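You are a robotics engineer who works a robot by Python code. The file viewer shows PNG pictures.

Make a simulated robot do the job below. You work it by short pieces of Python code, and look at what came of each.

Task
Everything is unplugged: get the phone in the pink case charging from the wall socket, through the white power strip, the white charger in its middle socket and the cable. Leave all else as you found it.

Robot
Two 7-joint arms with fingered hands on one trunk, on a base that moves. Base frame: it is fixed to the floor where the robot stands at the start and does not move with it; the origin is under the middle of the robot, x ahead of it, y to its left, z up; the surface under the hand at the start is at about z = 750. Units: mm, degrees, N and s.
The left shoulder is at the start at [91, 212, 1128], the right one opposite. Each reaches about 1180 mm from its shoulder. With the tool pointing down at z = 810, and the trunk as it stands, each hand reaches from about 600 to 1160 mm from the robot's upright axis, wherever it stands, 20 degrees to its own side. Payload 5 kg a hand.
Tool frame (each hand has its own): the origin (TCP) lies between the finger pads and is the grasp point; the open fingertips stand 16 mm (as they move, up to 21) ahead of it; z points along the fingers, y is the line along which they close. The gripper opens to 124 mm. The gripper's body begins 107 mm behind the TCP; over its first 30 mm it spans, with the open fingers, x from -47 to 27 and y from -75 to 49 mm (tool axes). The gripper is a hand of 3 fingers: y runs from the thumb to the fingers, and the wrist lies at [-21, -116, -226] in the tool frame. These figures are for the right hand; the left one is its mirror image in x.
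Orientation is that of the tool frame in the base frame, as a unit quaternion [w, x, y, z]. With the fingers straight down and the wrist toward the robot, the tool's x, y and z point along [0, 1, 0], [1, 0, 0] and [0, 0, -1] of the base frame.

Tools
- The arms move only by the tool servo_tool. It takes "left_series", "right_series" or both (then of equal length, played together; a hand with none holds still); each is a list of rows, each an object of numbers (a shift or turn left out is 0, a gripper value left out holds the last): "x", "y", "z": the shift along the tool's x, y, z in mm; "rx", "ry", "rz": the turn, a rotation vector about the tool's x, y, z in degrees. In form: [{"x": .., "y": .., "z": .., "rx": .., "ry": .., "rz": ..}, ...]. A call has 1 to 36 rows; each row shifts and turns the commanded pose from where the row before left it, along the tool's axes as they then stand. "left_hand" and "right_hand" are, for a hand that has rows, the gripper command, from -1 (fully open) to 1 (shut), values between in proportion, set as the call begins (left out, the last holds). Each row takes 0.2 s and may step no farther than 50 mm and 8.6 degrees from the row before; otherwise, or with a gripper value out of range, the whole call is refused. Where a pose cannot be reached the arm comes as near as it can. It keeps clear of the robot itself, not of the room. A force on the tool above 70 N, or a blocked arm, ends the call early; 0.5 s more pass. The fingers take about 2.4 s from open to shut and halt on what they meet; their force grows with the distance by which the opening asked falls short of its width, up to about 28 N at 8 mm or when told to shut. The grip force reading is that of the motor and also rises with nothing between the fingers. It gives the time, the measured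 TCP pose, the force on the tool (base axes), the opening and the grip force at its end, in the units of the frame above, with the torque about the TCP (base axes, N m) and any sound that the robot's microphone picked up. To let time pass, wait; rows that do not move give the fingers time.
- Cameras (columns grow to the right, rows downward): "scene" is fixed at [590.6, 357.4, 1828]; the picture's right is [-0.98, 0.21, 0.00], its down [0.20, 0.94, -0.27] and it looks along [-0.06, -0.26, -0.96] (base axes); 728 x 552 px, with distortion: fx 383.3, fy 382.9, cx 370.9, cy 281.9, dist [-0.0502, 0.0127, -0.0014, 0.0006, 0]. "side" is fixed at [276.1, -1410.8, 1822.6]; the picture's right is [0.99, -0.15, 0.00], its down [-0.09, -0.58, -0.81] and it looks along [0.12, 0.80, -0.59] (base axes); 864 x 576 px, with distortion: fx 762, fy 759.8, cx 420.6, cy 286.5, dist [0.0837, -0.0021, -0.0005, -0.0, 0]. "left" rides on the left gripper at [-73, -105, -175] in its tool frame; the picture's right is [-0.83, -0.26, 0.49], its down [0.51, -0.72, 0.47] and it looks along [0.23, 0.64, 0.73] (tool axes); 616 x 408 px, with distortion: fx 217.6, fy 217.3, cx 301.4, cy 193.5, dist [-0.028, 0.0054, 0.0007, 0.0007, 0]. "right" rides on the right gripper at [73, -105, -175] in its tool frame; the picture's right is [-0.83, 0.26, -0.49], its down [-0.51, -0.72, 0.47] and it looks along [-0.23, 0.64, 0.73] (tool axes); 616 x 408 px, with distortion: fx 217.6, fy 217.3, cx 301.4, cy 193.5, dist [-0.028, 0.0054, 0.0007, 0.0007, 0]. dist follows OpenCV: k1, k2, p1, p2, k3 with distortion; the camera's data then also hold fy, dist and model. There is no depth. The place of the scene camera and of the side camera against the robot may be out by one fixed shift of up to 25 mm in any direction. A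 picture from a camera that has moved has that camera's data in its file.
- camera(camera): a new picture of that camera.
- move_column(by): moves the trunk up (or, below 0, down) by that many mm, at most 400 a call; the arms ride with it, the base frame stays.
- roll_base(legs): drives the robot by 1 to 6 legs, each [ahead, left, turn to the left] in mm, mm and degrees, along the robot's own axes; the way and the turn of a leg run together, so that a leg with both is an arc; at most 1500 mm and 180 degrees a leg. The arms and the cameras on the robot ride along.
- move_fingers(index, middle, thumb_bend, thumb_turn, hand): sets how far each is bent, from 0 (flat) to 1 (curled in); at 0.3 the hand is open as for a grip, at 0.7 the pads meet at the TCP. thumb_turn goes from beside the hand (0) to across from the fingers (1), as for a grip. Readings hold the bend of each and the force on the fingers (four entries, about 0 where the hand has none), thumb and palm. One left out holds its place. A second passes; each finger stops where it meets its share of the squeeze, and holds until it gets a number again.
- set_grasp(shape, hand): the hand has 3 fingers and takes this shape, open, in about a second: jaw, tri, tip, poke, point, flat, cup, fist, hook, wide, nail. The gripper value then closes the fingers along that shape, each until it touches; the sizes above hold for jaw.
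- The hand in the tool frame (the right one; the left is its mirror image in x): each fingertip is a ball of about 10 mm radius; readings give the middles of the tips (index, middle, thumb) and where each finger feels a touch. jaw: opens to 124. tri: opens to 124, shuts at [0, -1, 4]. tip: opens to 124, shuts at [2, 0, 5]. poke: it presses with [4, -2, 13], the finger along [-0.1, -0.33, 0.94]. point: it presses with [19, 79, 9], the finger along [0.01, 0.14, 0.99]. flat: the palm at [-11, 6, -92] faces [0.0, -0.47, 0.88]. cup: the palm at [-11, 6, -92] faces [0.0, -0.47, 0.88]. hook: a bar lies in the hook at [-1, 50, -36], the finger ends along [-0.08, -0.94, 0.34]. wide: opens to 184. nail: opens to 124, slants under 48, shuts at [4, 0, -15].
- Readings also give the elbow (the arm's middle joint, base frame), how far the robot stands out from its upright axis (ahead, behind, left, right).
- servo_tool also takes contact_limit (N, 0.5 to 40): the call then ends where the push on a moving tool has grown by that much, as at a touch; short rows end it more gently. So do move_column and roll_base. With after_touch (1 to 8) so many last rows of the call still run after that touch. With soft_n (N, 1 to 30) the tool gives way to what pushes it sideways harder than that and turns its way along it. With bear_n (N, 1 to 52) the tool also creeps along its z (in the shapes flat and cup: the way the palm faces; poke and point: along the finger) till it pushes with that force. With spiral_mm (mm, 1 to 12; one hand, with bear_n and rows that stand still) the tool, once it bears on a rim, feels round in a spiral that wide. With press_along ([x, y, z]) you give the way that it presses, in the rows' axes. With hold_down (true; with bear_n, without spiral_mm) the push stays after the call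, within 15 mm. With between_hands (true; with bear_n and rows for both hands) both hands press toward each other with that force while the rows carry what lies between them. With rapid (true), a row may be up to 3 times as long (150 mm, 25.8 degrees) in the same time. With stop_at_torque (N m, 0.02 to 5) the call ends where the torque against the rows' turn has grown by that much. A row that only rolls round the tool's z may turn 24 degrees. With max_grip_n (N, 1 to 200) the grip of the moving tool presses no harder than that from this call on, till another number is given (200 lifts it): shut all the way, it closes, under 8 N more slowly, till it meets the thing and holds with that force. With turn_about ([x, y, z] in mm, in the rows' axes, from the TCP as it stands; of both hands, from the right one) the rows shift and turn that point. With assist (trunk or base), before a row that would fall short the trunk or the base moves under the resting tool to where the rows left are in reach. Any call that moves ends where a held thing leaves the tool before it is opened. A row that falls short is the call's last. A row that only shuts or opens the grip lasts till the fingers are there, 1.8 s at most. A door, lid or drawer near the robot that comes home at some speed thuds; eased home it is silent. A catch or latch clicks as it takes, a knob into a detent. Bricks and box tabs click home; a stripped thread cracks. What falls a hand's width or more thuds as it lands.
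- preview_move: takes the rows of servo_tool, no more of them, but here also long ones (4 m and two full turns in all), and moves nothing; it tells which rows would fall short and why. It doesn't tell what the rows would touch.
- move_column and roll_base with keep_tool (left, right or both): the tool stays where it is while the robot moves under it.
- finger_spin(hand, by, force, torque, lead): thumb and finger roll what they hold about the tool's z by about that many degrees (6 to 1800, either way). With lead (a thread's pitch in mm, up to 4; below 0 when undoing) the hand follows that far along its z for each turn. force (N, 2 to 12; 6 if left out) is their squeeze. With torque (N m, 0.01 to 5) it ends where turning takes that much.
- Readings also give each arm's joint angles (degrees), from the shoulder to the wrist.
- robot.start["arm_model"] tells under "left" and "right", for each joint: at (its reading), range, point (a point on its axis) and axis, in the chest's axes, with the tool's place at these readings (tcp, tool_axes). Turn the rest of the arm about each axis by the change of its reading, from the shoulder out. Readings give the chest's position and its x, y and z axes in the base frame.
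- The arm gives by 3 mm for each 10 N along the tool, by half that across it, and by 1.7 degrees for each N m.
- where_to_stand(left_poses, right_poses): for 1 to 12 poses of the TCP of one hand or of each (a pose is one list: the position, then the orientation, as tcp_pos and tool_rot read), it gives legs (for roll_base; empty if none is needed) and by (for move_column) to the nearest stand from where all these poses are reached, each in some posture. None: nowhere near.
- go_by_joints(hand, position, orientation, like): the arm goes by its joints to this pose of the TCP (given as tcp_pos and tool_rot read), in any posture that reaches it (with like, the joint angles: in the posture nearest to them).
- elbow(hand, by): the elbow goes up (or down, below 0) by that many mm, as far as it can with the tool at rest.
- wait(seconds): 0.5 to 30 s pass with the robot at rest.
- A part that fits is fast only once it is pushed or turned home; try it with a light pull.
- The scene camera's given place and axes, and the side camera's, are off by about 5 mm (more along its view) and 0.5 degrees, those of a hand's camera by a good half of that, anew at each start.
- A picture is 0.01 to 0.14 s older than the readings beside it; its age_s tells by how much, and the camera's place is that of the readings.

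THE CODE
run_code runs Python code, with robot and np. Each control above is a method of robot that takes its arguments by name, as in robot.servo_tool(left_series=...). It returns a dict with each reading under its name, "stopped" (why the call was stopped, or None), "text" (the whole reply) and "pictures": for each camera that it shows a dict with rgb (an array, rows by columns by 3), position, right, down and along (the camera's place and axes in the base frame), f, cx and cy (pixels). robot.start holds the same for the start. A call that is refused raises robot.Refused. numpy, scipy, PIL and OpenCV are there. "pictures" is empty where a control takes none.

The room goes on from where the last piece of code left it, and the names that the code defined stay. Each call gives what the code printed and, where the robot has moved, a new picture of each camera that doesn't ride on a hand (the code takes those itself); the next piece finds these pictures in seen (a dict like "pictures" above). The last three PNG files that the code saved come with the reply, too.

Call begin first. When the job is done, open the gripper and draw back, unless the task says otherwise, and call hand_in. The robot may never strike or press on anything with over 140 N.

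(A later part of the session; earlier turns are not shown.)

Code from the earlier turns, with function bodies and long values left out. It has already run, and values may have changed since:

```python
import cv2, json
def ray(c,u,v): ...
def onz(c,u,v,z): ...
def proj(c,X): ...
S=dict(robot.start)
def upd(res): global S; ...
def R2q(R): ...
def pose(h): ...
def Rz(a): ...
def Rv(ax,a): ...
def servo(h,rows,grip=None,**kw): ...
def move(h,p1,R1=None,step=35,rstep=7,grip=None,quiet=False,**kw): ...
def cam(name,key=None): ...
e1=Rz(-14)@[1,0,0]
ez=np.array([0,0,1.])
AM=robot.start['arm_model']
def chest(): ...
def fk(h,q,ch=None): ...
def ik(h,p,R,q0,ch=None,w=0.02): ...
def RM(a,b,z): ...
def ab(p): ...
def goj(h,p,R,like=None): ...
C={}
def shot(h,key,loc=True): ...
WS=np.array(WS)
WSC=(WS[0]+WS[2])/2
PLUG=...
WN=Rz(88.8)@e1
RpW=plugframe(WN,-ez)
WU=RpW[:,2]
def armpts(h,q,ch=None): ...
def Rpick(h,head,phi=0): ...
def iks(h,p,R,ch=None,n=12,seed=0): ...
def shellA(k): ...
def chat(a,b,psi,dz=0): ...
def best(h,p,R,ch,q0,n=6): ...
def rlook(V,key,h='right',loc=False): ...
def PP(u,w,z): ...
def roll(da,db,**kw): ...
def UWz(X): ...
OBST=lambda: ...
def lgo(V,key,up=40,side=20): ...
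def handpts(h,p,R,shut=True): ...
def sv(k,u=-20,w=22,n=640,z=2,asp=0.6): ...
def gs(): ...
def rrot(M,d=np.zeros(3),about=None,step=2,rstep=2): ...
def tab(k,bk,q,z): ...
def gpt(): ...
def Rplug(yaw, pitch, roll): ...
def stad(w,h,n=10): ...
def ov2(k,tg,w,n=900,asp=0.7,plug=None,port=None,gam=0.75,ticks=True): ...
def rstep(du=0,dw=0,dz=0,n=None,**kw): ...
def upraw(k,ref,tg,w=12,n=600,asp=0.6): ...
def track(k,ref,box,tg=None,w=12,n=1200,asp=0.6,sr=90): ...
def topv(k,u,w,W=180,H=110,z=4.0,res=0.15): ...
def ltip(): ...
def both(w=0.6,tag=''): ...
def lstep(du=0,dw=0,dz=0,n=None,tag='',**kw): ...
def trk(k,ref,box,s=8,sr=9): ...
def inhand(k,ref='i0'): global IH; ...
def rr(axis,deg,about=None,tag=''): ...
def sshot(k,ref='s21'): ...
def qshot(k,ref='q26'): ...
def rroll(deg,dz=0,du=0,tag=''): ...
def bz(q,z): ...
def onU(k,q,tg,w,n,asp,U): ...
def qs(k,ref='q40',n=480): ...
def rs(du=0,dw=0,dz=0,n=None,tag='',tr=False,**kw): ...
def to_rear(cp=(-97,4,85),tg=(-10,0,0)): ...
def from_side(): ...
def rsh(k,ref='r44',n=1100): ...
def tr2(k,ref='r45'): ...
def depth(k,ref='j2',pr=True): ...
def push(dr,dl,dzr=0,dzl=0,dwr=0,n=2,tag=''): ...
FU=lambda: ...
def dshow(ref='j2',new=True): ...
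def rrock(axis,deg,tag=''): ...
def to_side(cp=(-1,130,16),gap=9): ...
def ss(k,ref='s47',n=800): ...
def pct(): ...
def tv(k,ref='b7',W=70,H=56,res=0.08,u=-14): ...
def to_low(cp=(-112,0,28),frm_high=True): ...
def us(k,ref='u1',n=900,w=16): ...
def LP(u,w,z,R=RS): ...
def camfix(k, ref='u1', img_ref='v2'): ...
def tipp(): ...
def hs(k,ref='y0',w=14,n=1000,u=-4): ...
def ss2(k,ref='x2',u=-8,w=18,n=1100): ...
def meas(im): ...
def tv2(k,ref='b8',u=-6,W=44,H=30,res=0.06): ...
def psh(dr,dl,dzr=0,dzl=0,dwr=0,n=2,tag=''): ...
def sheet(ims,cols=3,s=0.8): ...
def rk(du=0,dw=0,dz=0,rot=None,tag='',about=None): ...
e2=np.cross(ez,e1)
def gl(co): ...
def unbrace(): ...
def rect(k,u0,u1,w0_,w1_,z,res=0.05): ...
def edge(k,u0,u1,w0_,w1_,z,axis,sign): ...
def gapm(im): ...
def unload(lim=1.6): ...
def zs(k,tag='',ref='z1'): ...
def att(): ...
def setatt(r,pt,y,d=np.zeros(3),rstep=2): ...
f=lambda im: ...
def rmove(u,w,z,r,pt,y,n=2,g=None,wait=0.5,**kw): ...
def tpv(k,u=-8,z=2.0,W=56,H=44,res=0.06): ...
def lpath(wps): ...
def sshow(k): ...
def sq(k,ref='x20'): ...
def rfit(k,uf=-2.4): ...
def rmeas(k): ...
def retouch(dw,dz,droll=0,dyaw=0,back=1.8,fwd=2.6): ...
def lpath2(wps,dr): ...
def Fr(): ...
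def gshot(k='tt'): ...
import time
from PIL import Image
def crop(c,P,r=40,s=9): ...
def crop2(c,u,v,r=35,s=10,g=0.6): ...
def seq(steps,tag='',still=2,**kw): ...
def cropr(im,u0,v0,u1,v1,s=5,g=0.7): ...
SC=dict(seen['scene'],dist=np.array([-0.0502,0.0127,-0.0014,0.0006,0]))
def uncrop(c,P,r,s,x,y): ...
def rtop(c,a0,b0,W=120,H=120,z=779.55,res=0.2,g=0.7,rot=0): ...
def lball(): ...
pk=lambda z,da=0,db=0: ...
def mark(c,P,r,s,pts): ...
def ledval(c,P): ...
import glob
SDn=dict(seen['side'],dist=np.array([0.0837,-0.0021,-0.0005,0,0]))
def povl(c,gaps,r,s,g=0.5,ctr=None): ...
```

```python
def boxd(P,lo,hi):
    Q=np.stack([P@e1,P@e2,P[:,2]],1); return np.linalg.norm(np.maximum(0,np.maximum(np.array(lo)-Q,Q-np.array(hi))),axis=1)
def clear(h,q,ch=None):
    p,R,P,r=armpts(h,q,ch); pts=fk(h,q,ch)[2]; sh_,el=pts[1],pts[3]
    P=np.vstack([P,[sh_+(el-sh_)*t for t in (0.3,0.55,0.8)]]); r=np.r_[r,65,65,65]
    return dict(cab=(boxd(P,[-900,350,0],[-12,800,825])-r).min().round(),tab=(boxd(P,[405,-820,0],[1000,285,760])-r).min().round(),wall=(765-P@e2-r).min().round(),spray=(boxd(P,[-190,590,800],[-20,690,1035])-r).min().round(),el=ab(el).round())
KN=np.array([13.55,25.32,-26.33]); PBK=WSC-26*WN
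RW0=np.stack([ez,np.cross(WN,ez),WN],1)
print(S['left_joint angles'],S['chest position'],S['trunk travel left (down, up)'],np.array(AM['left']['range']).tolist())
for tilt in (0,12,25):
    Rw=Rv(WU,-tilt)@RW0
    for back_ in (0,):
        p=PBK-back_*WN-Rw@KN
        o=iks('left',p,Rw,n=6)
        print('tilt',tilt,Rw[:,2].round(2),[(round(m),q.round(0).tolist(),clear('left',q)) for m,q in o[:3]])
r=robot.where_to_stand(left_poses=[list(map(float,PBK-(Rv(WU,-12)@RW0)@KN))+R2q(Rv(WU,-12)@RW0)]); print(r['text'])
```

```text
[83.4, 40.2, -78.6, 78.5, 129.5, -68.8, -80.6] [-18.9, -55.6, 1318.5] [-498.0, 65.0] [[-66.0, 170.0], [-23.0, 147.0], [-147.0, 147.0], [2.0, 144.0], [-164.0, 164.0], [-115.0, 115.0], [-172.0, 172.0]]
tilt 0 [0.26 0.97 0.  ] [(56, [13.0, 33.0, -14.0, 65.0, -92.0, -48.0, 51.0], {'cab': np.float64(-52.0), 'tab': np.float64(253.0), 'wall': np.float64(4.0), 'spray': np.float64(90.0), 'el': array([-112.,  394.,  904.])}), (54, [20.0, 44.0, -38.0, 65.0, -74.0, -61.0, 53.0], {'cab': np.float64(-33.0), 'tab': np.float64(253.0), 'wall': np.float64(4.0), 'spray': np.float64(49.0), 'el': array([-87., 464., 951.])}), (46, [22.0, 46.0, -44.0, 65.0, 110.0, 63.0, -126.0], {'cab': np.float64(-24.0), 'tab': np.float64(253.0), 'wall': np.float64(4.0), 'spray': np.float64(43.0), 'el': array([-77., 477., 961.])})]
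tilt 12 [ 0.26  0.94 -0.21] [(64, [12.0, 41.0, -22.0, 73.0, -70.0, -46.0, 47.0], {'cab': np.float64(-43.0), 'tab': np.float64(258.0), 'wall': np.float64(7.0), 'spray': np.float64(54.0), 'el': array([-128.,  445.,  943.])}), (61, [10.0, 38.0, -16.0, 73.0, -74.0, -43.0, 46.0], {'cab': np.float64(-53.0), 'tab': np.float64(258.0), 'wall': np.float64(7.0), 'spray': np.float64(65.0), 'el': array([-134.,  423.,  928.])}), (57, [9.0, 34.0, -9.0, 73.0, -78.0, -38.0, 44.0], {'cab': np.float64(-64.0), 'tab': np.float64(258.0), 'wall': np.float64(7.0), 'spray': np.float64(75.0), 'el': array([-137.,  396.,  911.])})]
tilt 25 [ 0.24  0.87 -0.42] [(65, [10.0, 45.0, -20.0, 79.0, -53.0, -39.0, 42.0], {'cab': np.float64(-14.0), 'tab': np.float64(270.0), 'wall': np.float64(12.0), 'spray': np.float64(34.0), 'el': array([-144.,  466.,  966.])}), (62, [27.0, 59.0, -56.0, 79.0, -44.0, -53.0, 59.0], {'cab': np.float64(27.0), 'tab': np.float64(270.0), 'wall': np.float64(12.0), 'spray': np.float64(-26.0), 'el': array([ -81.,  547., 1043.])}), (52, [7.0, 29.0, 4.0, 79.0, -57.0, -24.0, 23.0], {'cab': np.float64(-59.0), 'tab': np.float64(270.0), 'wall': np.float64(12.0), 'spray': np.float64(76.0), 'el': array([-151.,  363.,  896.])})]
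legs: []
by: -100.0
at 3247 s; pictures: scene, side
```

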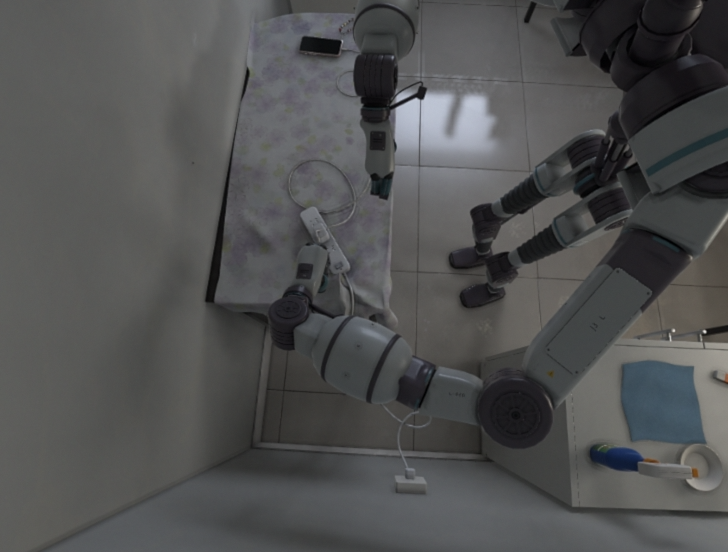

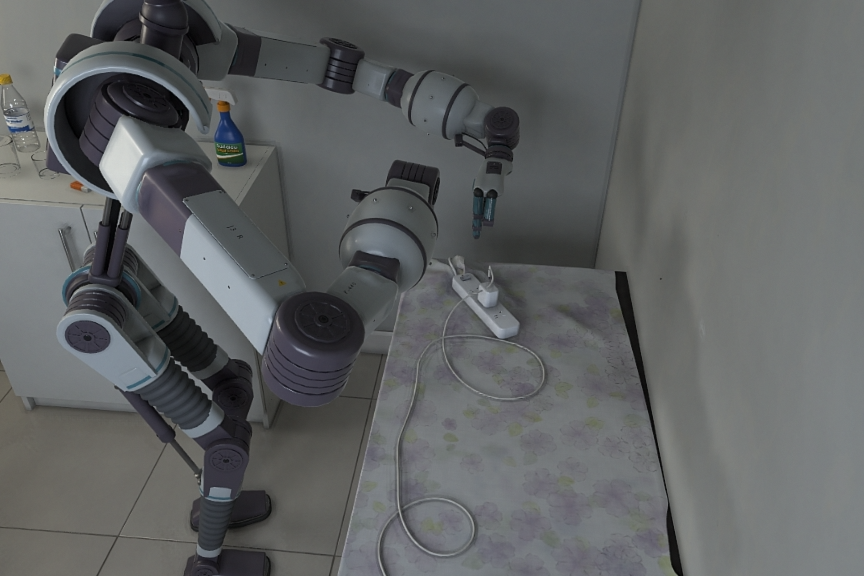

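```python
b0=list(S['robot x, y, heading']); ch0=chest()
t0=time.time(); res=[]
for a_,b_,psi,dz in [(60,-63,0,0),(120,-63,0,0),(60,-150,0,0),(120,-150,0,0),(60,-150,0,-100),(120,-150,0,-100),(60,-220,0,-100),(120,-100,-14,0),(120,-180,15,0),(160,-100,0,0)]:
    ch=chat(a_,b_,psi,dz)
    for tilt in (12,25):
        Rw=Rv(WU,-tilt)@RW0; p=PBK-Rw@KN; out=[]
        for q0 in ([15,35,-20,65,-70,-46,47],[30,50,-55,65,-50,-55,55],[22,46,-44,65,110,63,-126]):
            q,e=ik('left',p,Rw,q0,ch)
            if e<2: c_=clear('left',q,ch); out.append((int(c_['cab']),int(c_['spray']),q.round(0).astype(int).tolist()))
        print((a_,b_,psi,dz),tilt,out)
print(time.time()-t0)
```

```text
(60, -63, 0, 0) 12 [(-19, 54, [0, 45, -17, 79, -74, -48, 54]), (47, -20, [18, 60, -56, 79, -56, -67, 64]), (26, 2, [10, 56, -42, 79, 119, 62, -120])]
(60, -63, 0, 0) 25 [(5, 34, [-4, 48, -14, 84, -59, -40, 51]), (55, -19, [17, 65, -56, 84, -48, -58, 68]), (39, -16, [9, 62, -42, 84, 129, 54, -116])]
(120, -63, 0, 0) 12 [(2, 55, [-7, 47, -16, 81, -75, -51, 59]), (65, -8, [13, 63, -58, 81, -57, -70, 69]), (49, -6, [4, 59, -43, 81, 118, 65, -115])]
(120, -63, 0, 0) 25 [(18, 38, [-12, 49, -11, 86, -63, -41, 57]), (76, 8, [13, 68, -58, 86, -50, -61, 74]), (61, -6, [3, 65, -43, 86, 127, 57, -110])]
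(60, -150, 0, 0) 12 [(-1, 93, [5, 48, -19, 68, -77, -43, 63]), (53, 62, [21, 60, -57, 68, -58, -58, 72]), (36, 76, [14, 57, -42, 68, 116, 54, -112])]
(60, -150, 0, 0) 25 [(17, 77, [1, 50, -13, 74, -64, -32, 59]), (59, 48, [20, 65, -55, 74, -51, -48, 75]), (46, 56, [12, 62, -41, 74, 125, 44, -109])]
(120, -150, 0, 0) 12 [(20, 99, [-2, 50, -18, 70, -78, -46, 68]), (71, 66, [16, 63, -58, 70, -59, -62, 76]), (57, 74, [8, 60, -43, 70, 115, 57, -107])]
(120, -150, 0, 0) 25 [(31, 83, [-7, 52, -11, 76, -68, -34, 67]), (80, 59, [15, 68, -57, 76, -53, -52, 82]), (66, 59, [6, 66, -43, 76, 123, 48, -102])]
(60, -150, 0, -100) 12 [(-44, 70, [-7, 54, -7, 85, -63, -43, 50]), (43, 17, [19, 73, -56, 85, -49, -63, 66]), (25, 30, [9, 70, -41, 85, 128, 59, -118])]
(60, -150, 0, -100) 25 [(0, 48, [-10, 60, -7, 89, -47, -38, 50]), (54, 15, [19, 78, -57, 89, -42, -53, 71]), (45, 17, [9, 76, -44, 89, 137, 51, -112])]
(120, -150, 0, -100) 12 [(-26, 78, [-16, 54, -2, 87, -68, -44, 55]), (66, 24, [15, 76, -59, 87, -50, -67, 72]), (55, 23, [4, 74, -45, 87, 127, 64, -110])]
(120, -150, 0, -100) 25 [(4, 64, [-21, 57, 3, 91, -53, -34, 53]), (80, 36, [16, 82, -61, 91, -45, -57, 79]), (74, 31, [6, 80, -48, 91, 134, 55, -102])]
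(60, -220, 0, -100) 12 [(-31, 97, [-1, 56, -9, 75, -67, -38, 58]), (44, 84, [21, 72, -55, 75, -53, -55, 72]), (26, 85, [12, 69, -41, 75, 124, 51, -112])]
(60, -220, 0, -100) 25 [(1, 80, [-5, 61, -8, 79, -51, -30, 55]), (55, 71, [21, 77, -55, 79, -46, -44, 77]), (45, 70, [11, 75, -42, 79, 133, 42, -107])]
(120, -100, -14, 0) 12 [(52, 58, [-22, 49, -9, 77, -71, -58, 70]), (116, 98, [1, 67, -58, 77, -47, -78, 83]), (96, 63, [-10, 63, -40, 77, 126, 73, -101])]
(120, -100, -14, 0) 25 [(62, 42, [-28, 53, -5, 82, -62, -49, 75]), (136, 120, [2, 73, -62, 82, -43, -70, 93]), (121, 93, [-10, 71, -45, 82, 133, 66, -91])]
(120, -180, 15, 0) 12 [(-5, 116, [21, 46, -31, 62, -88, -35, 68]), (32, 104, [34, 54, -62, 62, -70, -48, 72]), (16, 106, [28, 51, -49, 62, 103, 43, -110])]
(120, -180, 15, 0) 25 [(0, 103, [17, 47, -23, 68, -73, -22, 59]), (39, 85, [32, 58, -57, 68, -62, -36, 71]), (30, 89, [26, 55, -46, 68, 114, 32, -112])]
(160, -100, 0, 0) 12 [(26, 77, [-10, 50, -16, 77, -77, -51, 66]), (80, 38, [11, 65, -59, 77, -58, -69, 75]), (65, 32, [2, 61, -44, 77, 117, 65, -108])]
(160, -100, 0, 0) 25 [(36, 58, [-14, 53, -11, 83, -67, -40, 67]), (93, 47, [11, 70, -59, 83, -52, -60, 81]), (79, 33, [1, 68, -45, 83, 124, 56, -102])]
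10.427428722381592
at 3247 s; pictures: none, as the robot has not moved
```

```python
print('knee',ab(onz(SC,470,215,450)).round(),ab(onz(SC,485,272,450)).round(),'foot',ab(onz(SC,448,258,30)).round(),'base',ab(np.r_[b0[:2],0]).round())
ch=chat(90,-130,-14,0); Rw=Rv(WU,-18)@RW0; pP=PBK-Rw@KN
q=np.array([-10,63,-40,77,126,73,-101.])
WAY=[]
for nm,p in [('push',pP),('back',pP-70*WN),('up',pP-90*WN+150*ez),('high',pP-110*WN+330*ez+60*WU)]:
    q,e=ik('left',p,Rw,q,ch); print(nm,ab(p).round(),q.round(0),round(e,1),clear('left',q,ch)); WAY.append((p,q))
# present pose lifted, in the new stand
Rb=Rz(-14-b0[2]); pl,Rl=pose('left'); p1=RM(470,340,1020); q1,e=ik('left',p1,Rl,S['left_joint angles']); print('lift',q1.round(0),e,clear('left',q1))
for t in np.linspace(0,1,9):
    qq=q1+(WAY[-1][1]-q1)*t; print(round(t,2),ab(fk('left',qq,ch)[0]).round(),clear('left',qq,ch))
# mains cord points by two cameras
def tri2(a_,b_):
    o1,d1=ray(SC,*a_); o2,d2=ray(SDn,*b_); t=np.linalg.lstsq(np.stack([d1,-d2],1),o2-o1,rcond=None)[0]; return ab(o1+d1*t[0]).round(),ab(o2+d2*t[1]).round()
print(tri2((431,418),(370,263)),tri2((399,437),(406,250)))
```

```text
knee [ 117. -174.  450.] [ 70.  59. 450.] foot [ 123. -139.   30.] base [-39. -63.   0.]
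push [332. 734. 598.] [ -8.  66. -39.  75. 129.  65. -97.] 0.0 {'cab': np.float64(95.0), 'tab': np.float64(262.0), 'wall': np.float64(9.0), 'spray': np.float64(71.0), 'el': array([  67.,  505., 1107.])}
back [330. 664. 598.] [ -10.   65.  -39.   84.  130.   71. -103.] 0.0 {'cab': np.float64(89.0), 'tab': np.float64(212.0), 'wall': np.float64(79.0), 'spray': np.float64(66.0), 'el': array([  58.,  501., 1102.])}
up [330. 644. 748.] [-17.  88. -44. 108. 144.  86. -99.] 0.0 {'cab': np.float64(174.0), 'tab': np.float64(212.0), 'wall': np.float64(99.0), 'spray': np.float64(148.0), 'el': array([ 138.,  555., 1260.])}
high [389. 622. 928.] [ -8. 113. -52. 128. 158.  89. -93.] 0.0 {'cab': np.float64(285.0), 'tab': np.float64(228.0), 'wall': np.float64(121.0), 'spray': np.float64(275.0), 'el': array([ 240.,  528., 1447.])}
lift [ 87.  64. -74.  95. 137. -79. -80.] 0.0022650238579768607 {'cab': np.float64(343.0), 'tab': np.float64(244.0), 'wall': np.float64(86.0), 'spray': np.float64(146.0), 'el': array([  79.,  609., 1227.])}
0.0 [ 682.  137. 1020.] {'cab': np.float64(458.0), 'tab': np.float64(238.0), 'wall': np.float64(202.0), 'spray': np.float64(374.0), 'el': array([ 368.,  493., 1227.])}
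0.12 [685. 145. 950.] {'cab': np.float64(432.0), 'tab': np.float64(168.0), 'wall': np.float64(178.0), 'spray': np.float64(310.0), 'el': array([ 309.,  517., 1211.])}
0.25 [683. 184. 888.] {'cab': np.float64(402.0), 'tab': np.float64(106.0), 'wall': np.float64(160.0), 'spray': np.float64(262.0), 'el': array([ 253.,  535., 1216.])}
0.38 [666. 252. 835.] {'cab': np.float64(399.0), 'tab': np.float64(53.0), 'wall': np.float64(147.0), 'spray': np.float64(238.0), 'el': array([ 206.,  548., 1240.])}
0.5 [629. 339. 798.] {'cab': np.float64(388.0), 'tab': np.float64(44.0), 'wall': np.float64(140.0), 'spray': np.float64(243.0), 'el': array([ 174.,  555., 1278.])}
0.62 [573. 432. 786.] {'cab': np.float64(369.0), 'tab': np.float64(112.0), 'wall': np.float64(138.0), 'spray': np.float64(263.0), 'el': array([ 161.,  557., 1325.])}
0.75 [507. 518. 806.] {'cab': np.float64(354.0), 'tab': np.float64(151.0), 'wall': np.float64(142.0), 'spray': np.float64(262.0), 'el': array([ 168.,  553., 1373.])}
0.88 [442. 585. 855.] {'cab': np.float64(317.0), 'tab': np.float64(185.0), 'wall': np.float64(152.0), 'spray': np.float64(264.0), 'el': array([ 196.,  543., 1416.])}
1.0 [389. 622. 928.] {'cab': np.float64(285.0), 'tab': np.float64(228.0), 'wall': np.float64(121.0), 'spray': np.float64(275.0), 'el': array([ 240.,  528., 1447.])}
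(array([290., 583., 529.]), array([276., 582., 531.])) (array([394., 642., 545.]), array([379., 641., 546.]))
at 3247 s; pictures: none, as the robot has not moved
```

```python
move('left',RM(520,300,1030),pose('left')[1],step=40,quiet=True); upd(robot.set_grasp(shape='fist',hand='left'))
d=Rz(-S['robot x, y, heading'][2])@(RM(100,-130,0)-np.r_[S['robot x, y, heading'][:2],0])
r=upd(robot.roll_base(legs=[[float(d[0]),float(d[1]),-14.1]])); print(S['robot x, y, heading'],r['stopped'],ab(pose('left')[0]).round(),ab(pose('right')[0]).round(),S['left_joint angles'],S['left_fingertips'])
q1=np.array(S['left_joint angles']); pH_=pP-130*WN+300*ez+60*WU; qH_,e=ik('left',pH_,Rw,[-10,100,-48,120,150,88,-95]); print(qH_.round(),e)
for dq in ([0,0,0,0,0,0,0],[10,15,0,5,0,0,0],[10,25,0,0,0,0,0]):
    qm=(q1+qH_)/2+dq; print(qm.round())
    print([ (ab(fk('left',qq)[0]).round().astype(int).tolist(),int(clear('left',qq)['tab']),int(clear('left',qq)['wall'])) for qq in [q1+(qm-q1)*.5,qm,qm+(qH_-qm)*.33,qm+(qH_-qm)*.66]])
```

```text
[55.6, -167.5, -14.3] None [ 721.   67. 1032.] [ 584. -212.  965.] [88.8, 57.6, -73.5, 91.3, 135.1, -78.1, -76.4] [[-9.5, -6.7, -69.3], [14.3, -9.1, -70.3], [-27.0, 19.7, -23.1]]
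[ -9. 109. -51. 126. 156.  90. -95.] 0.001331487583566004
[ 40.  83. -62. 109. 146.   6. -86.]
[([724, 123, 886], 104, 195), ([664, 291, 780], -1, 163), ([578, 424, 762], 95, 155), ([477, 536, 803], 129, 158)]
[ 50.  98. -62. 114. 146.   6. -86.]
[([736, 191, 953], 171, 174), ([697, 398, 952], 200, 156), ([621, 479, 886], 200, 159), ([511, 554, 865], 165, 164)]
[ 50. 108. -62. 109. 146.   6. -86.]
[([736, 275, 958], 176, 164), ([668, 555, 1018], 351, 160), ([615, 575, 944], 271, 168), ([518, 594, 898], 201, 149)]
at 3253 s; pictures: scene, side
```

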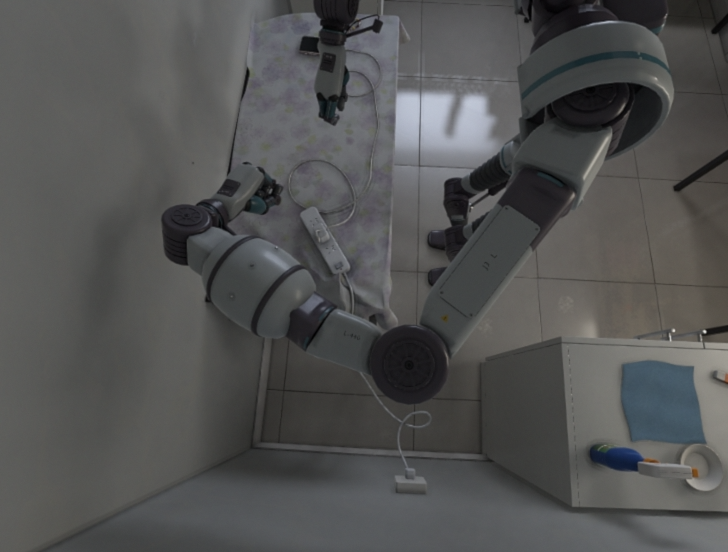

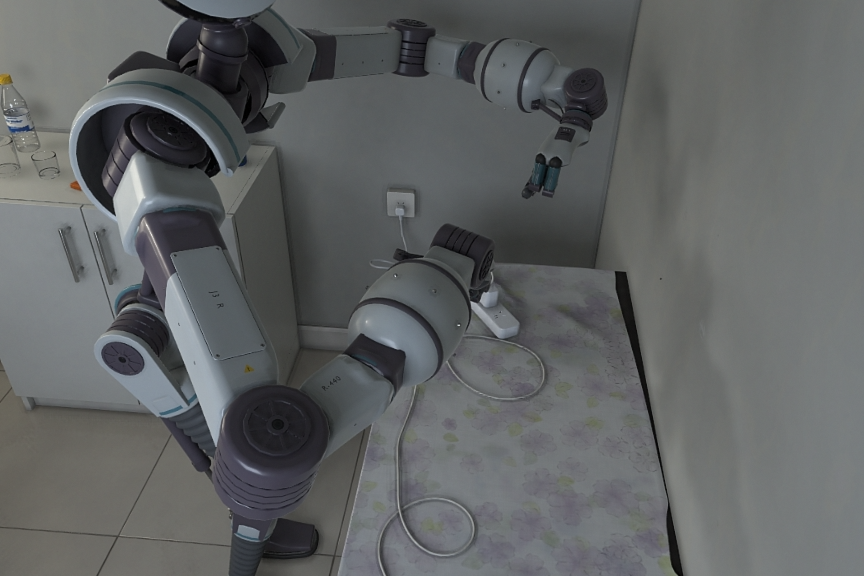

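```python
qm=np.array([50,106,-62,110,146,20,-86.]); pm_,Rm_=fk('left',qm)[:2]; print(ab(pm_).round())
try:
    goj('left',pm_,Rm_,like=qm); print(S['left_joint angles'],S['stopped'])
    qn_=np.array(S['left_joint angles'])
    if np.abs(qn_-qm).max()<35:
        goj('left',pH_,Rw,like=qH_); print(S['left_joint angles'],S['stopped'])
except robot.Refused as e: print('refused',e)
print(ab(pose('left')[0]).round(),ab(np.array(S['left_elbow'])).round(),S['chest position'])
```

```text
[ 698.  567. 1038.]
left t 3257.3 p [ 813.6  379.7 1037.9] y [ 0.72 -0.59  0.36] z [ 0.63  0.35 -0.7 ] F [0.2, -0.1, -0.1] w 0.0 g 0.1 J [47.3, 106.5, -60.0, 110.0, 144.0, 20.7, -83.3] el [240.8, 486.2, 1414.2] stop None
[47.3, 106.5, -60.0, 110.0, 144.0, 20.7, -83.3] None
left t 3261.1 p [523.5 489.9 899.2] y [ 0.96 -0.27  0.  ] z [ 0.26  0.92 -0.31] F [-0.4, 0.8, 0.7] w 0.0 g 0.0 J [-7.2, 108.1, -52.1, 126.0, 155.6, 89.3, -95.8] el [344.9, 452.4, 1412.6] stop None
[-7.2, 108.1, -52.1, 126.0, 155.6, 89.3, -95.8] None
[389. 602. 899.] [ 225.  522. 1413.] [84.2, -176.3, 1318.2]
at 3261 s; pictures: scene, side
```

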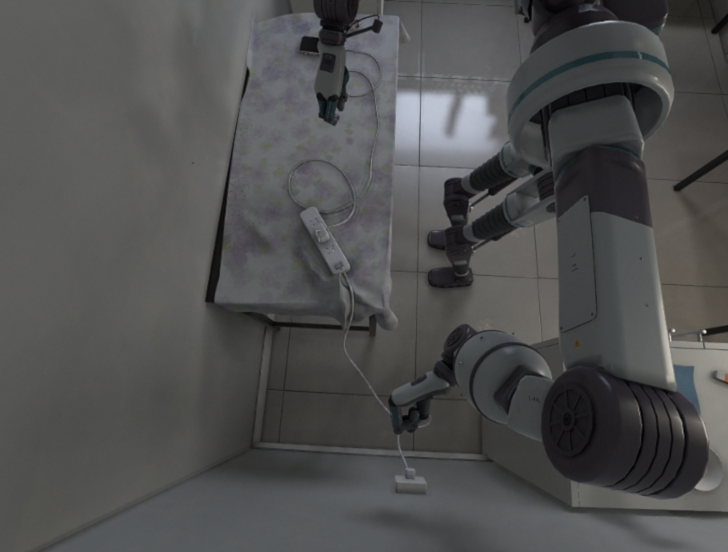

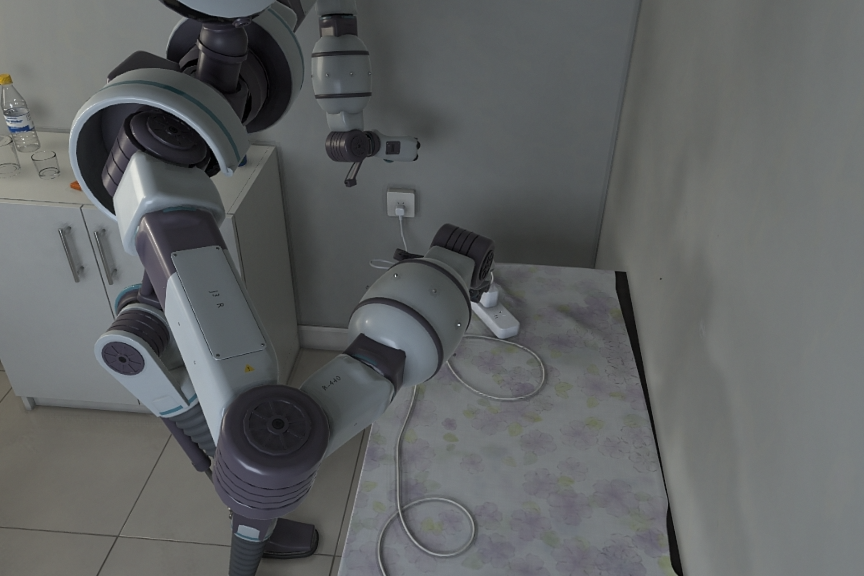

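```python
p,R=pose('right'); move('right',RM(600,-20,940),Rpick('right',0),step=40,quiet=True)
move('left',pP-80*WN+120*ez,Rw,step=35,quiet=True); print(S['stopped'],clear('left',np.array(S['left_joint angles'])))
move('left',pP-50*WN+10*ez,Rw,step=25,quiet=True); print(S['stopped'],clear('left',np.array(S['left_joint angles'])),S['left_ft_force'],S['left_fingertips'],S['chest position'])
a=shot('left','y1',loc=False); b=shot('right','y2',loc=False)
Image.fromarray(np.hstack([a['rgb'],b['rgb']])).save('b.png')
Image.fromarray(np.hstack([povl(a,[0,3],50,7),crop(b,RM(575,143,780),35,10)])).save('c.png')
print(ledval(b,RM(569.6,154.5,779.8)))
```

```text
None {'cab': np.float64(167.0), 'tab': np.float64(210.0), 'wall': np.float64(90.0), 'spray': np.float64(141.0), 'el': array([ 132.,  533., 1236.])}
None {'cab': np.float64(111.0), 'tab': np.float64(224.0), 'wall': np.float64(59.0), 'spray': np.float64(100.0), 'el': array([  93.,  501., 1124.])} [0.0, 0.2, -0.3] [[-9.5, -6.7, -69.3], [14.3, -9.1, -70.3], [-27.0, 19.7, -23.1]] [84.1, -175.6, 1317.2]
(array([112., 112., 107.]), array([108., 112., 117.]))
at 3266 s; pictures: scene, side, b.png, c.png
```

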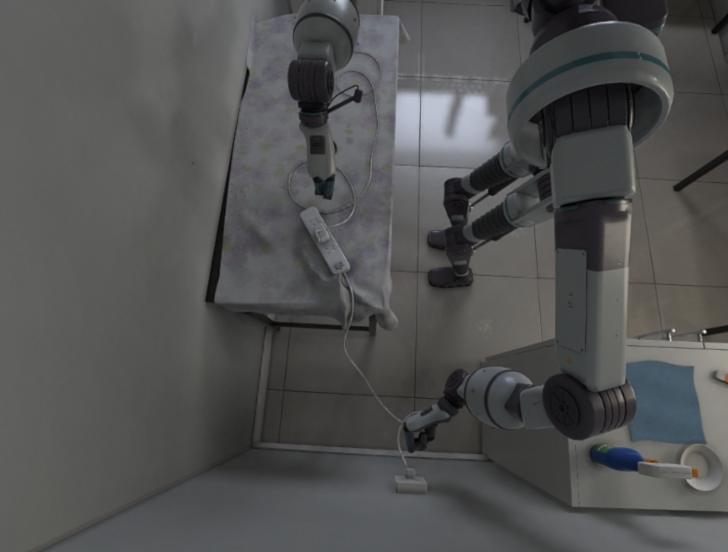

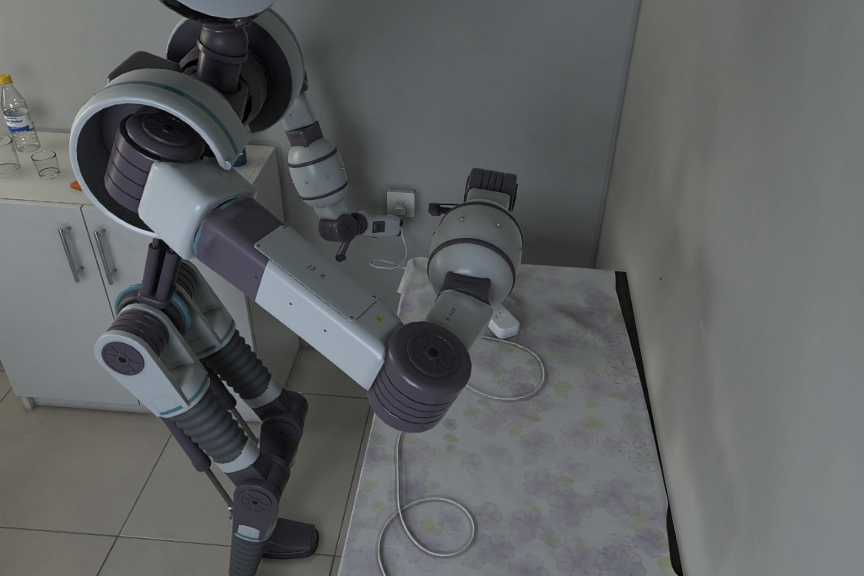

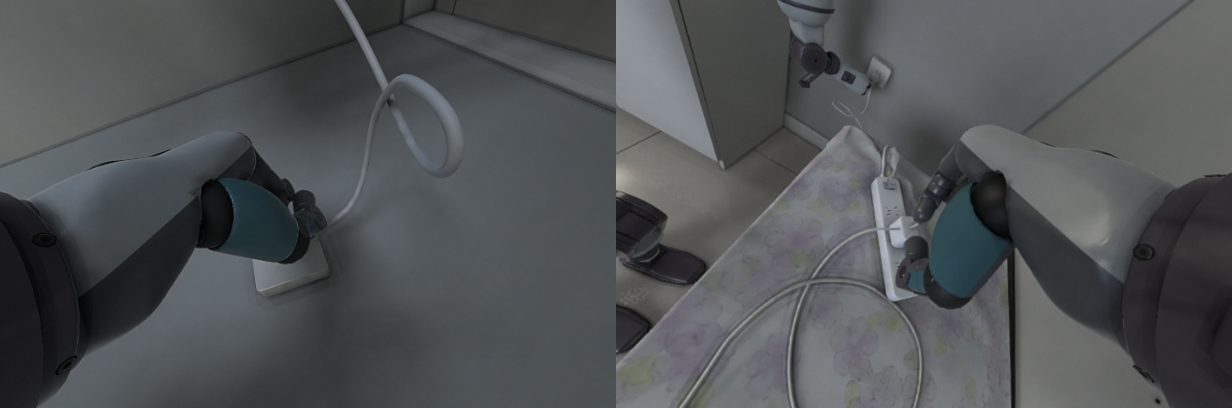

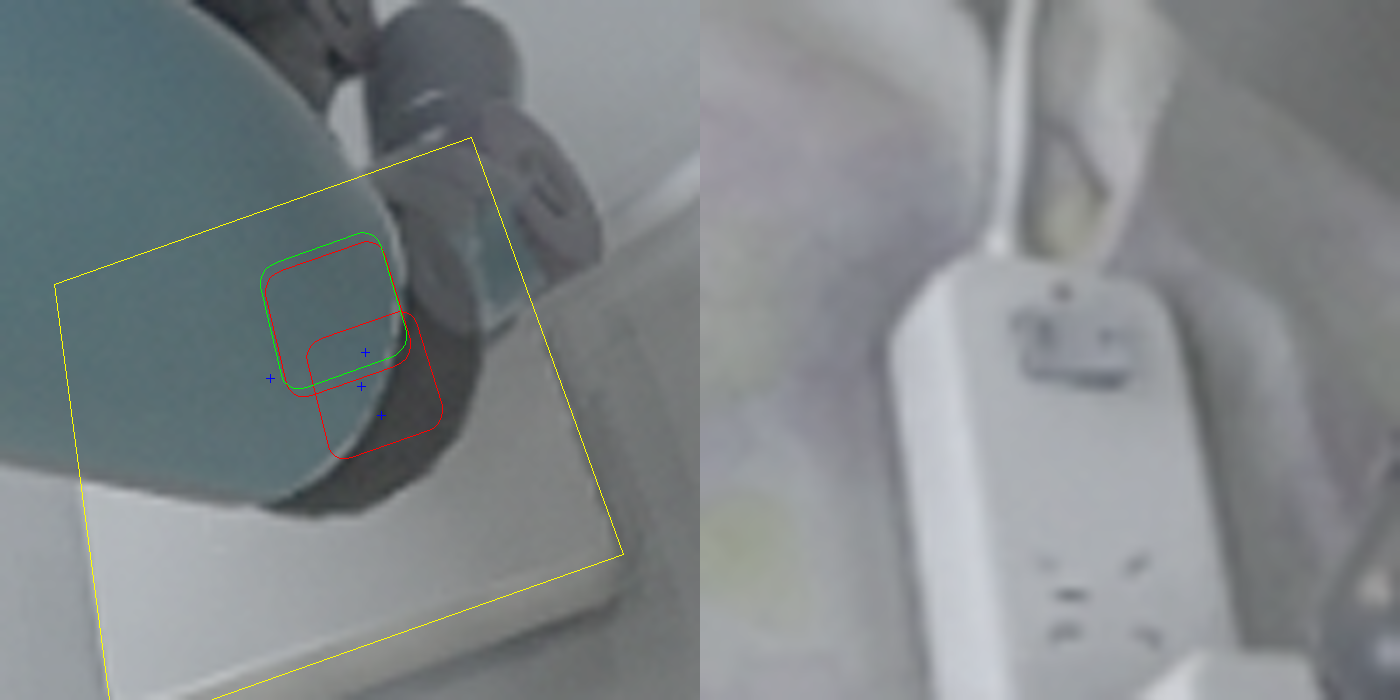

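```python
pLook=pP-45*WN+75*ez; RLook=Rv(ez,-20)@Rw
move('left',pLook,RLook,step=25,quiet=True); print(S['stopped'],clear('left',np.array(S['left_joint angles'])))
a=shot('left','y3',loc=False)
Image.fromarray(np.hstack([povl(a,[0,3],35,10),crop(a,WSC-13*WN,35,10)])).save('c.png')
print(ab(a['position']).round())
```

```text
None {'cab': np.float64(104.0), 'tab': np.float64(293.0), 'wall': np.float64(54.0), 'spray': np.float64(90.0), 'el': array([ 111.,  528., 1205.])}
[167. 549. 656.]
at 3267 s; pictures: scene, side, c.png
```

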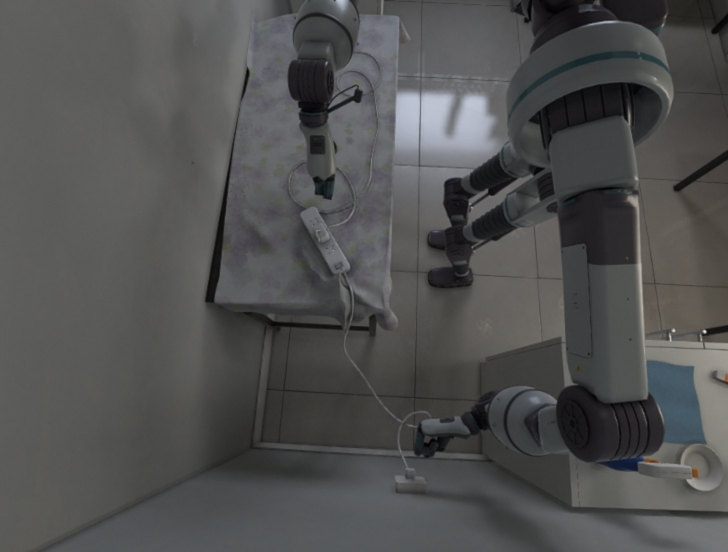

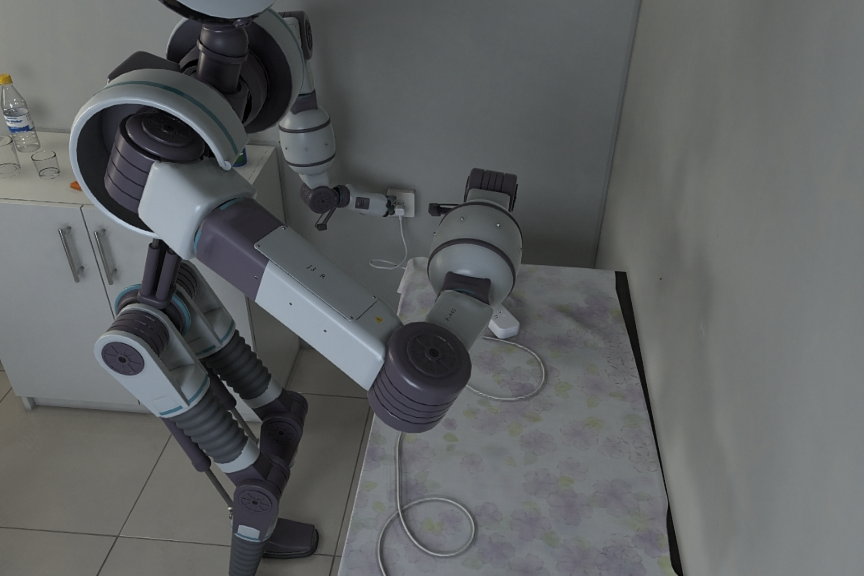

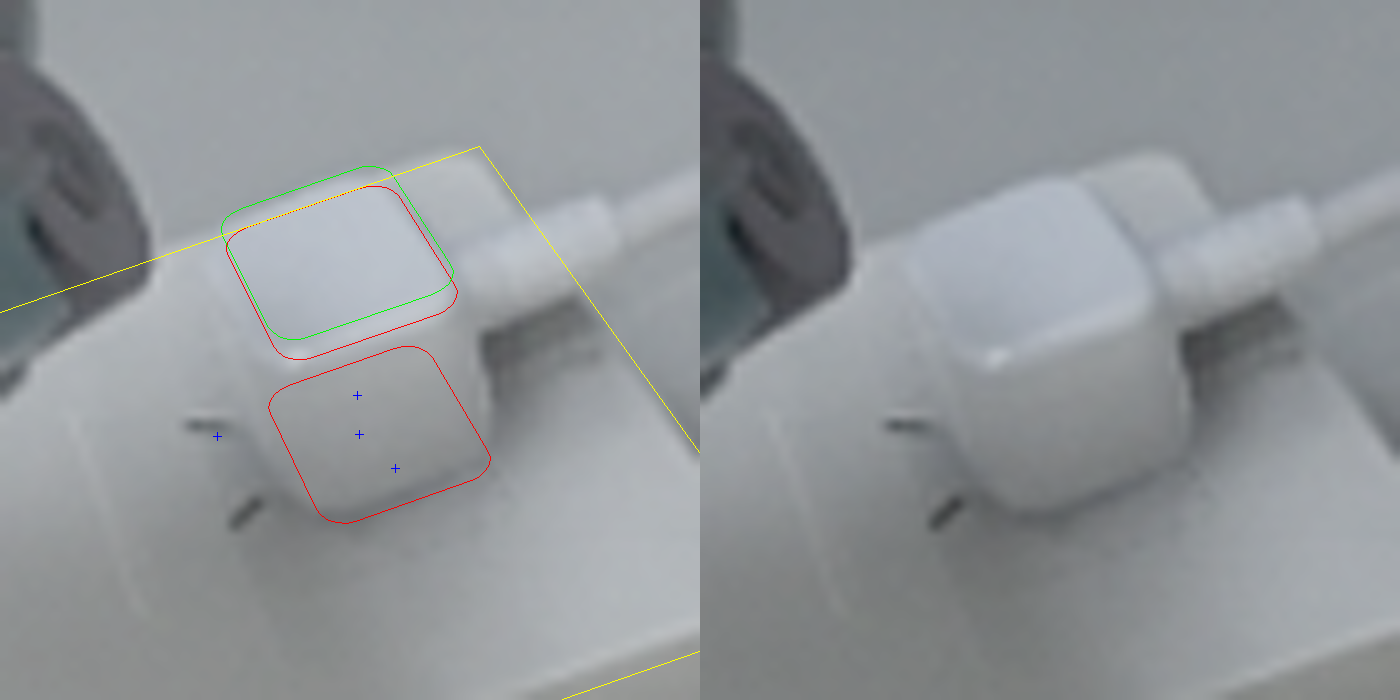

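```python
KB=np.array([13.5,25.5,-37.]); pP=PBK+1.5*ez-11*WN-Rw@KB
def wl(tag=''):
    p,R=pose('left'); k=p+R@KB+11*WN; F=np.array(S['left_ft_force'])@RpW; M=np.array(S['left_moment'])
    print(tag,'kn',((k-PBK)@RpW).round(1),'F',F.round(1),'M',(M-np.cross(k-p,S['left_ft_force'])/1000).round(2),S['left_finger forces'],S['left_touch'] if 'left_touch' in S['text'] else '',[l for l in S['text'].split('\n') if 'heard' in l],(S['stopped'] or '')[:30]); return -F[0]
move('left',pP-30*WN+10*ez,Rw,step=25,quiet=True); move('left',pP-10*WN,Rw,step=10,quiet=True); wl('pre')
p,R=pose('left'); move('left',pP+6*WN,Rw,step=2,quiet=True,contact_limit=8); wl('touch')
a=shot('left','y4',loc=False); s=cam('scene','y5'); b=shot('right','y6',loc=False)
Image.fromarray(np.hstack([crop(a,WSC-13*WN,50,7),cropr(s['rgb'],375,440,445,510,10,0.7)])).save('c.png')
```

```text
pre kn [-11.6  -0.1  -0.7] F [ 0.4  0.  -0. ] M [ 0.01 -0.    0.01] [0.0, 0.0, 0.0, 0.1, 0.1, 0.1]  [] 
touch kn [-0.8 -0.1 -0.4] F [-0.8 -0.5 -0.1] M [ 0.02 -0.03 -0.05] [0.0, 1.8, 0.1, 0.0, 0.0, 0.0] [None, [18.6, 27.1, -27.4], None] [] stopped in row 9 (left hand): 
at 3272 s; pictures: scene, side, c.png
```

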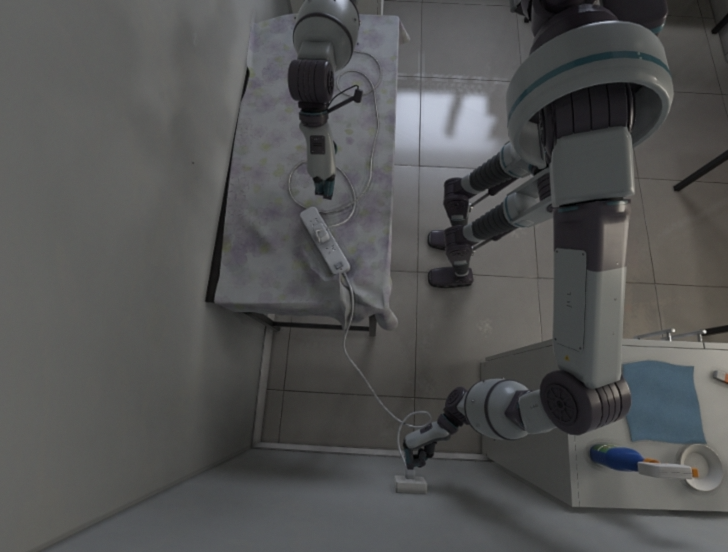

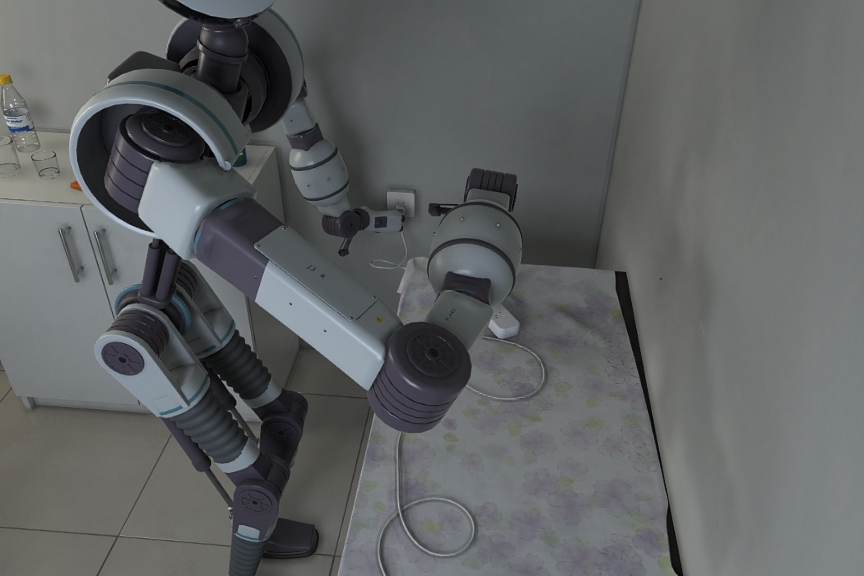

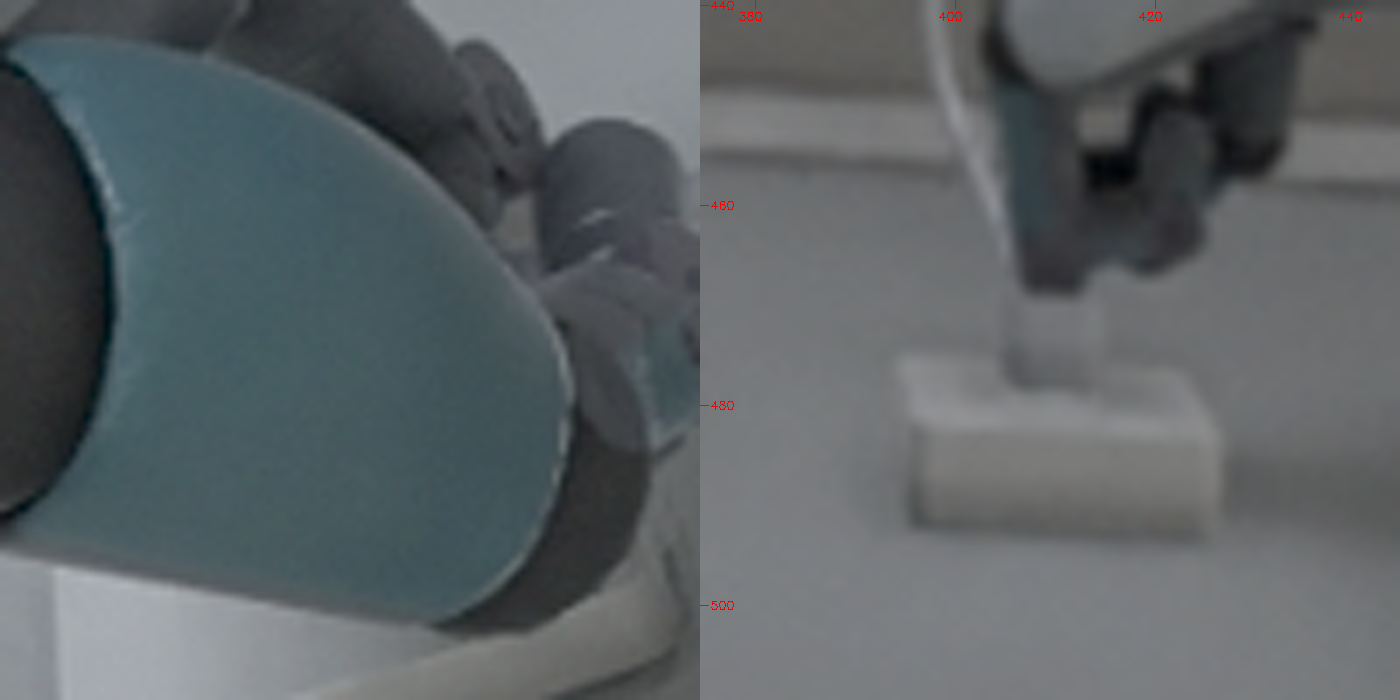

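```python
def wstep(dn,dz=0,du=0,n=2,still=1):
    R=pose('left')[1]; v=R.T@(dn*WN+dz*ez+du*WU)/n
    servo('left',[dict(zip('xyz',map(float,v)))]*n+[{'x':0.}]*still)
LE=[]
for i in range(8):
    wstep(2.5); F=wl('s%d'%i)
    if F>46 or S['stopped']: break
b=shot('right','y6',loc=False); s=cam('scene','y5')
Image.fromarray(np.hstack([crop(b,RM(575,143,780),35,10),cropr(s['rgb'],375,440,445,510,10,0.7)])).save('c.png')
```

```text
s0 kn [-0.5 -0.1 -0. ] F [-6.5 -0.6 -0.4] M [-0.02 -0.   -0.04] [0.1, 6.3, 0.1, 0.0, 0.0, 0.1] [None, [19.2, 28.4, -26.4], None] [] 
s1 kn [-0.4 -0.1 -0.1] F [-13.3   0.2   0.3] M [ 0.03  0.01 -0.05] [0.1, 13.1, 0.0, 0.0, 0.0, 0.0] [None, [18.2, 26.5, -27.3], None] [] 
s2 kn [-0.3  0.9  1.9] F [-14.5  -0.5   0.5] M [ 0.04  0.01 -0.01] [0.1, 15.6, 0.1, 0.1, 0.1, 0.1] [None, [18.6, 27.7, -28.8], None] [] 
s3 kn [0.3 0.4 1.3] F [-19.5   0.5   0.1] M [ 0.04 -0.04 -0.05] [0.1, 20.2, 0.0, 0.1, 0.0, 0.0] [None, [17.3, 25.9, -28.1], None] [] 
s4 kn [-0.   0.3  0.3] F [-24.6   0.6  -0.3] M [0.03 0.   0.02] [0.0, 24.1, 0.1, 0.1, 0.0, 0.0] [None, [18.1, 26.5, -28.3], None] [] 
s5 kn [-0.5 -0.4 -0.8] F [-30.   -0.1   1.6] M [ 0.06 -0.01 -0.08] [0.1, 29.9, 0.0, 0.0, 0.1, 0.0] [None, [18.0, 26.7, -28.3], None] [] 
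s6 kn [-0.5  0.  -0.8] F [-32.9  -0.3   0.5] M [ 0.03 -0.02 -0.08] [0.1, 33.7, 0.0, 0.0, 0.1, 0.0] [None, [17.2, 27.4, -28.2], None] [] 
s7 kn [-0.4 -0.1 -0.7] F [-37.9   1.9  -0.9] M [ 0.07 -0.02 -0.03] [0.0, 37.8, 0.0, 0.1, 0.1, 0.1] [None, [19.3, 27.1, -28.1], None] [] 
at 3278 s; pictures: scene, side, c.png
```

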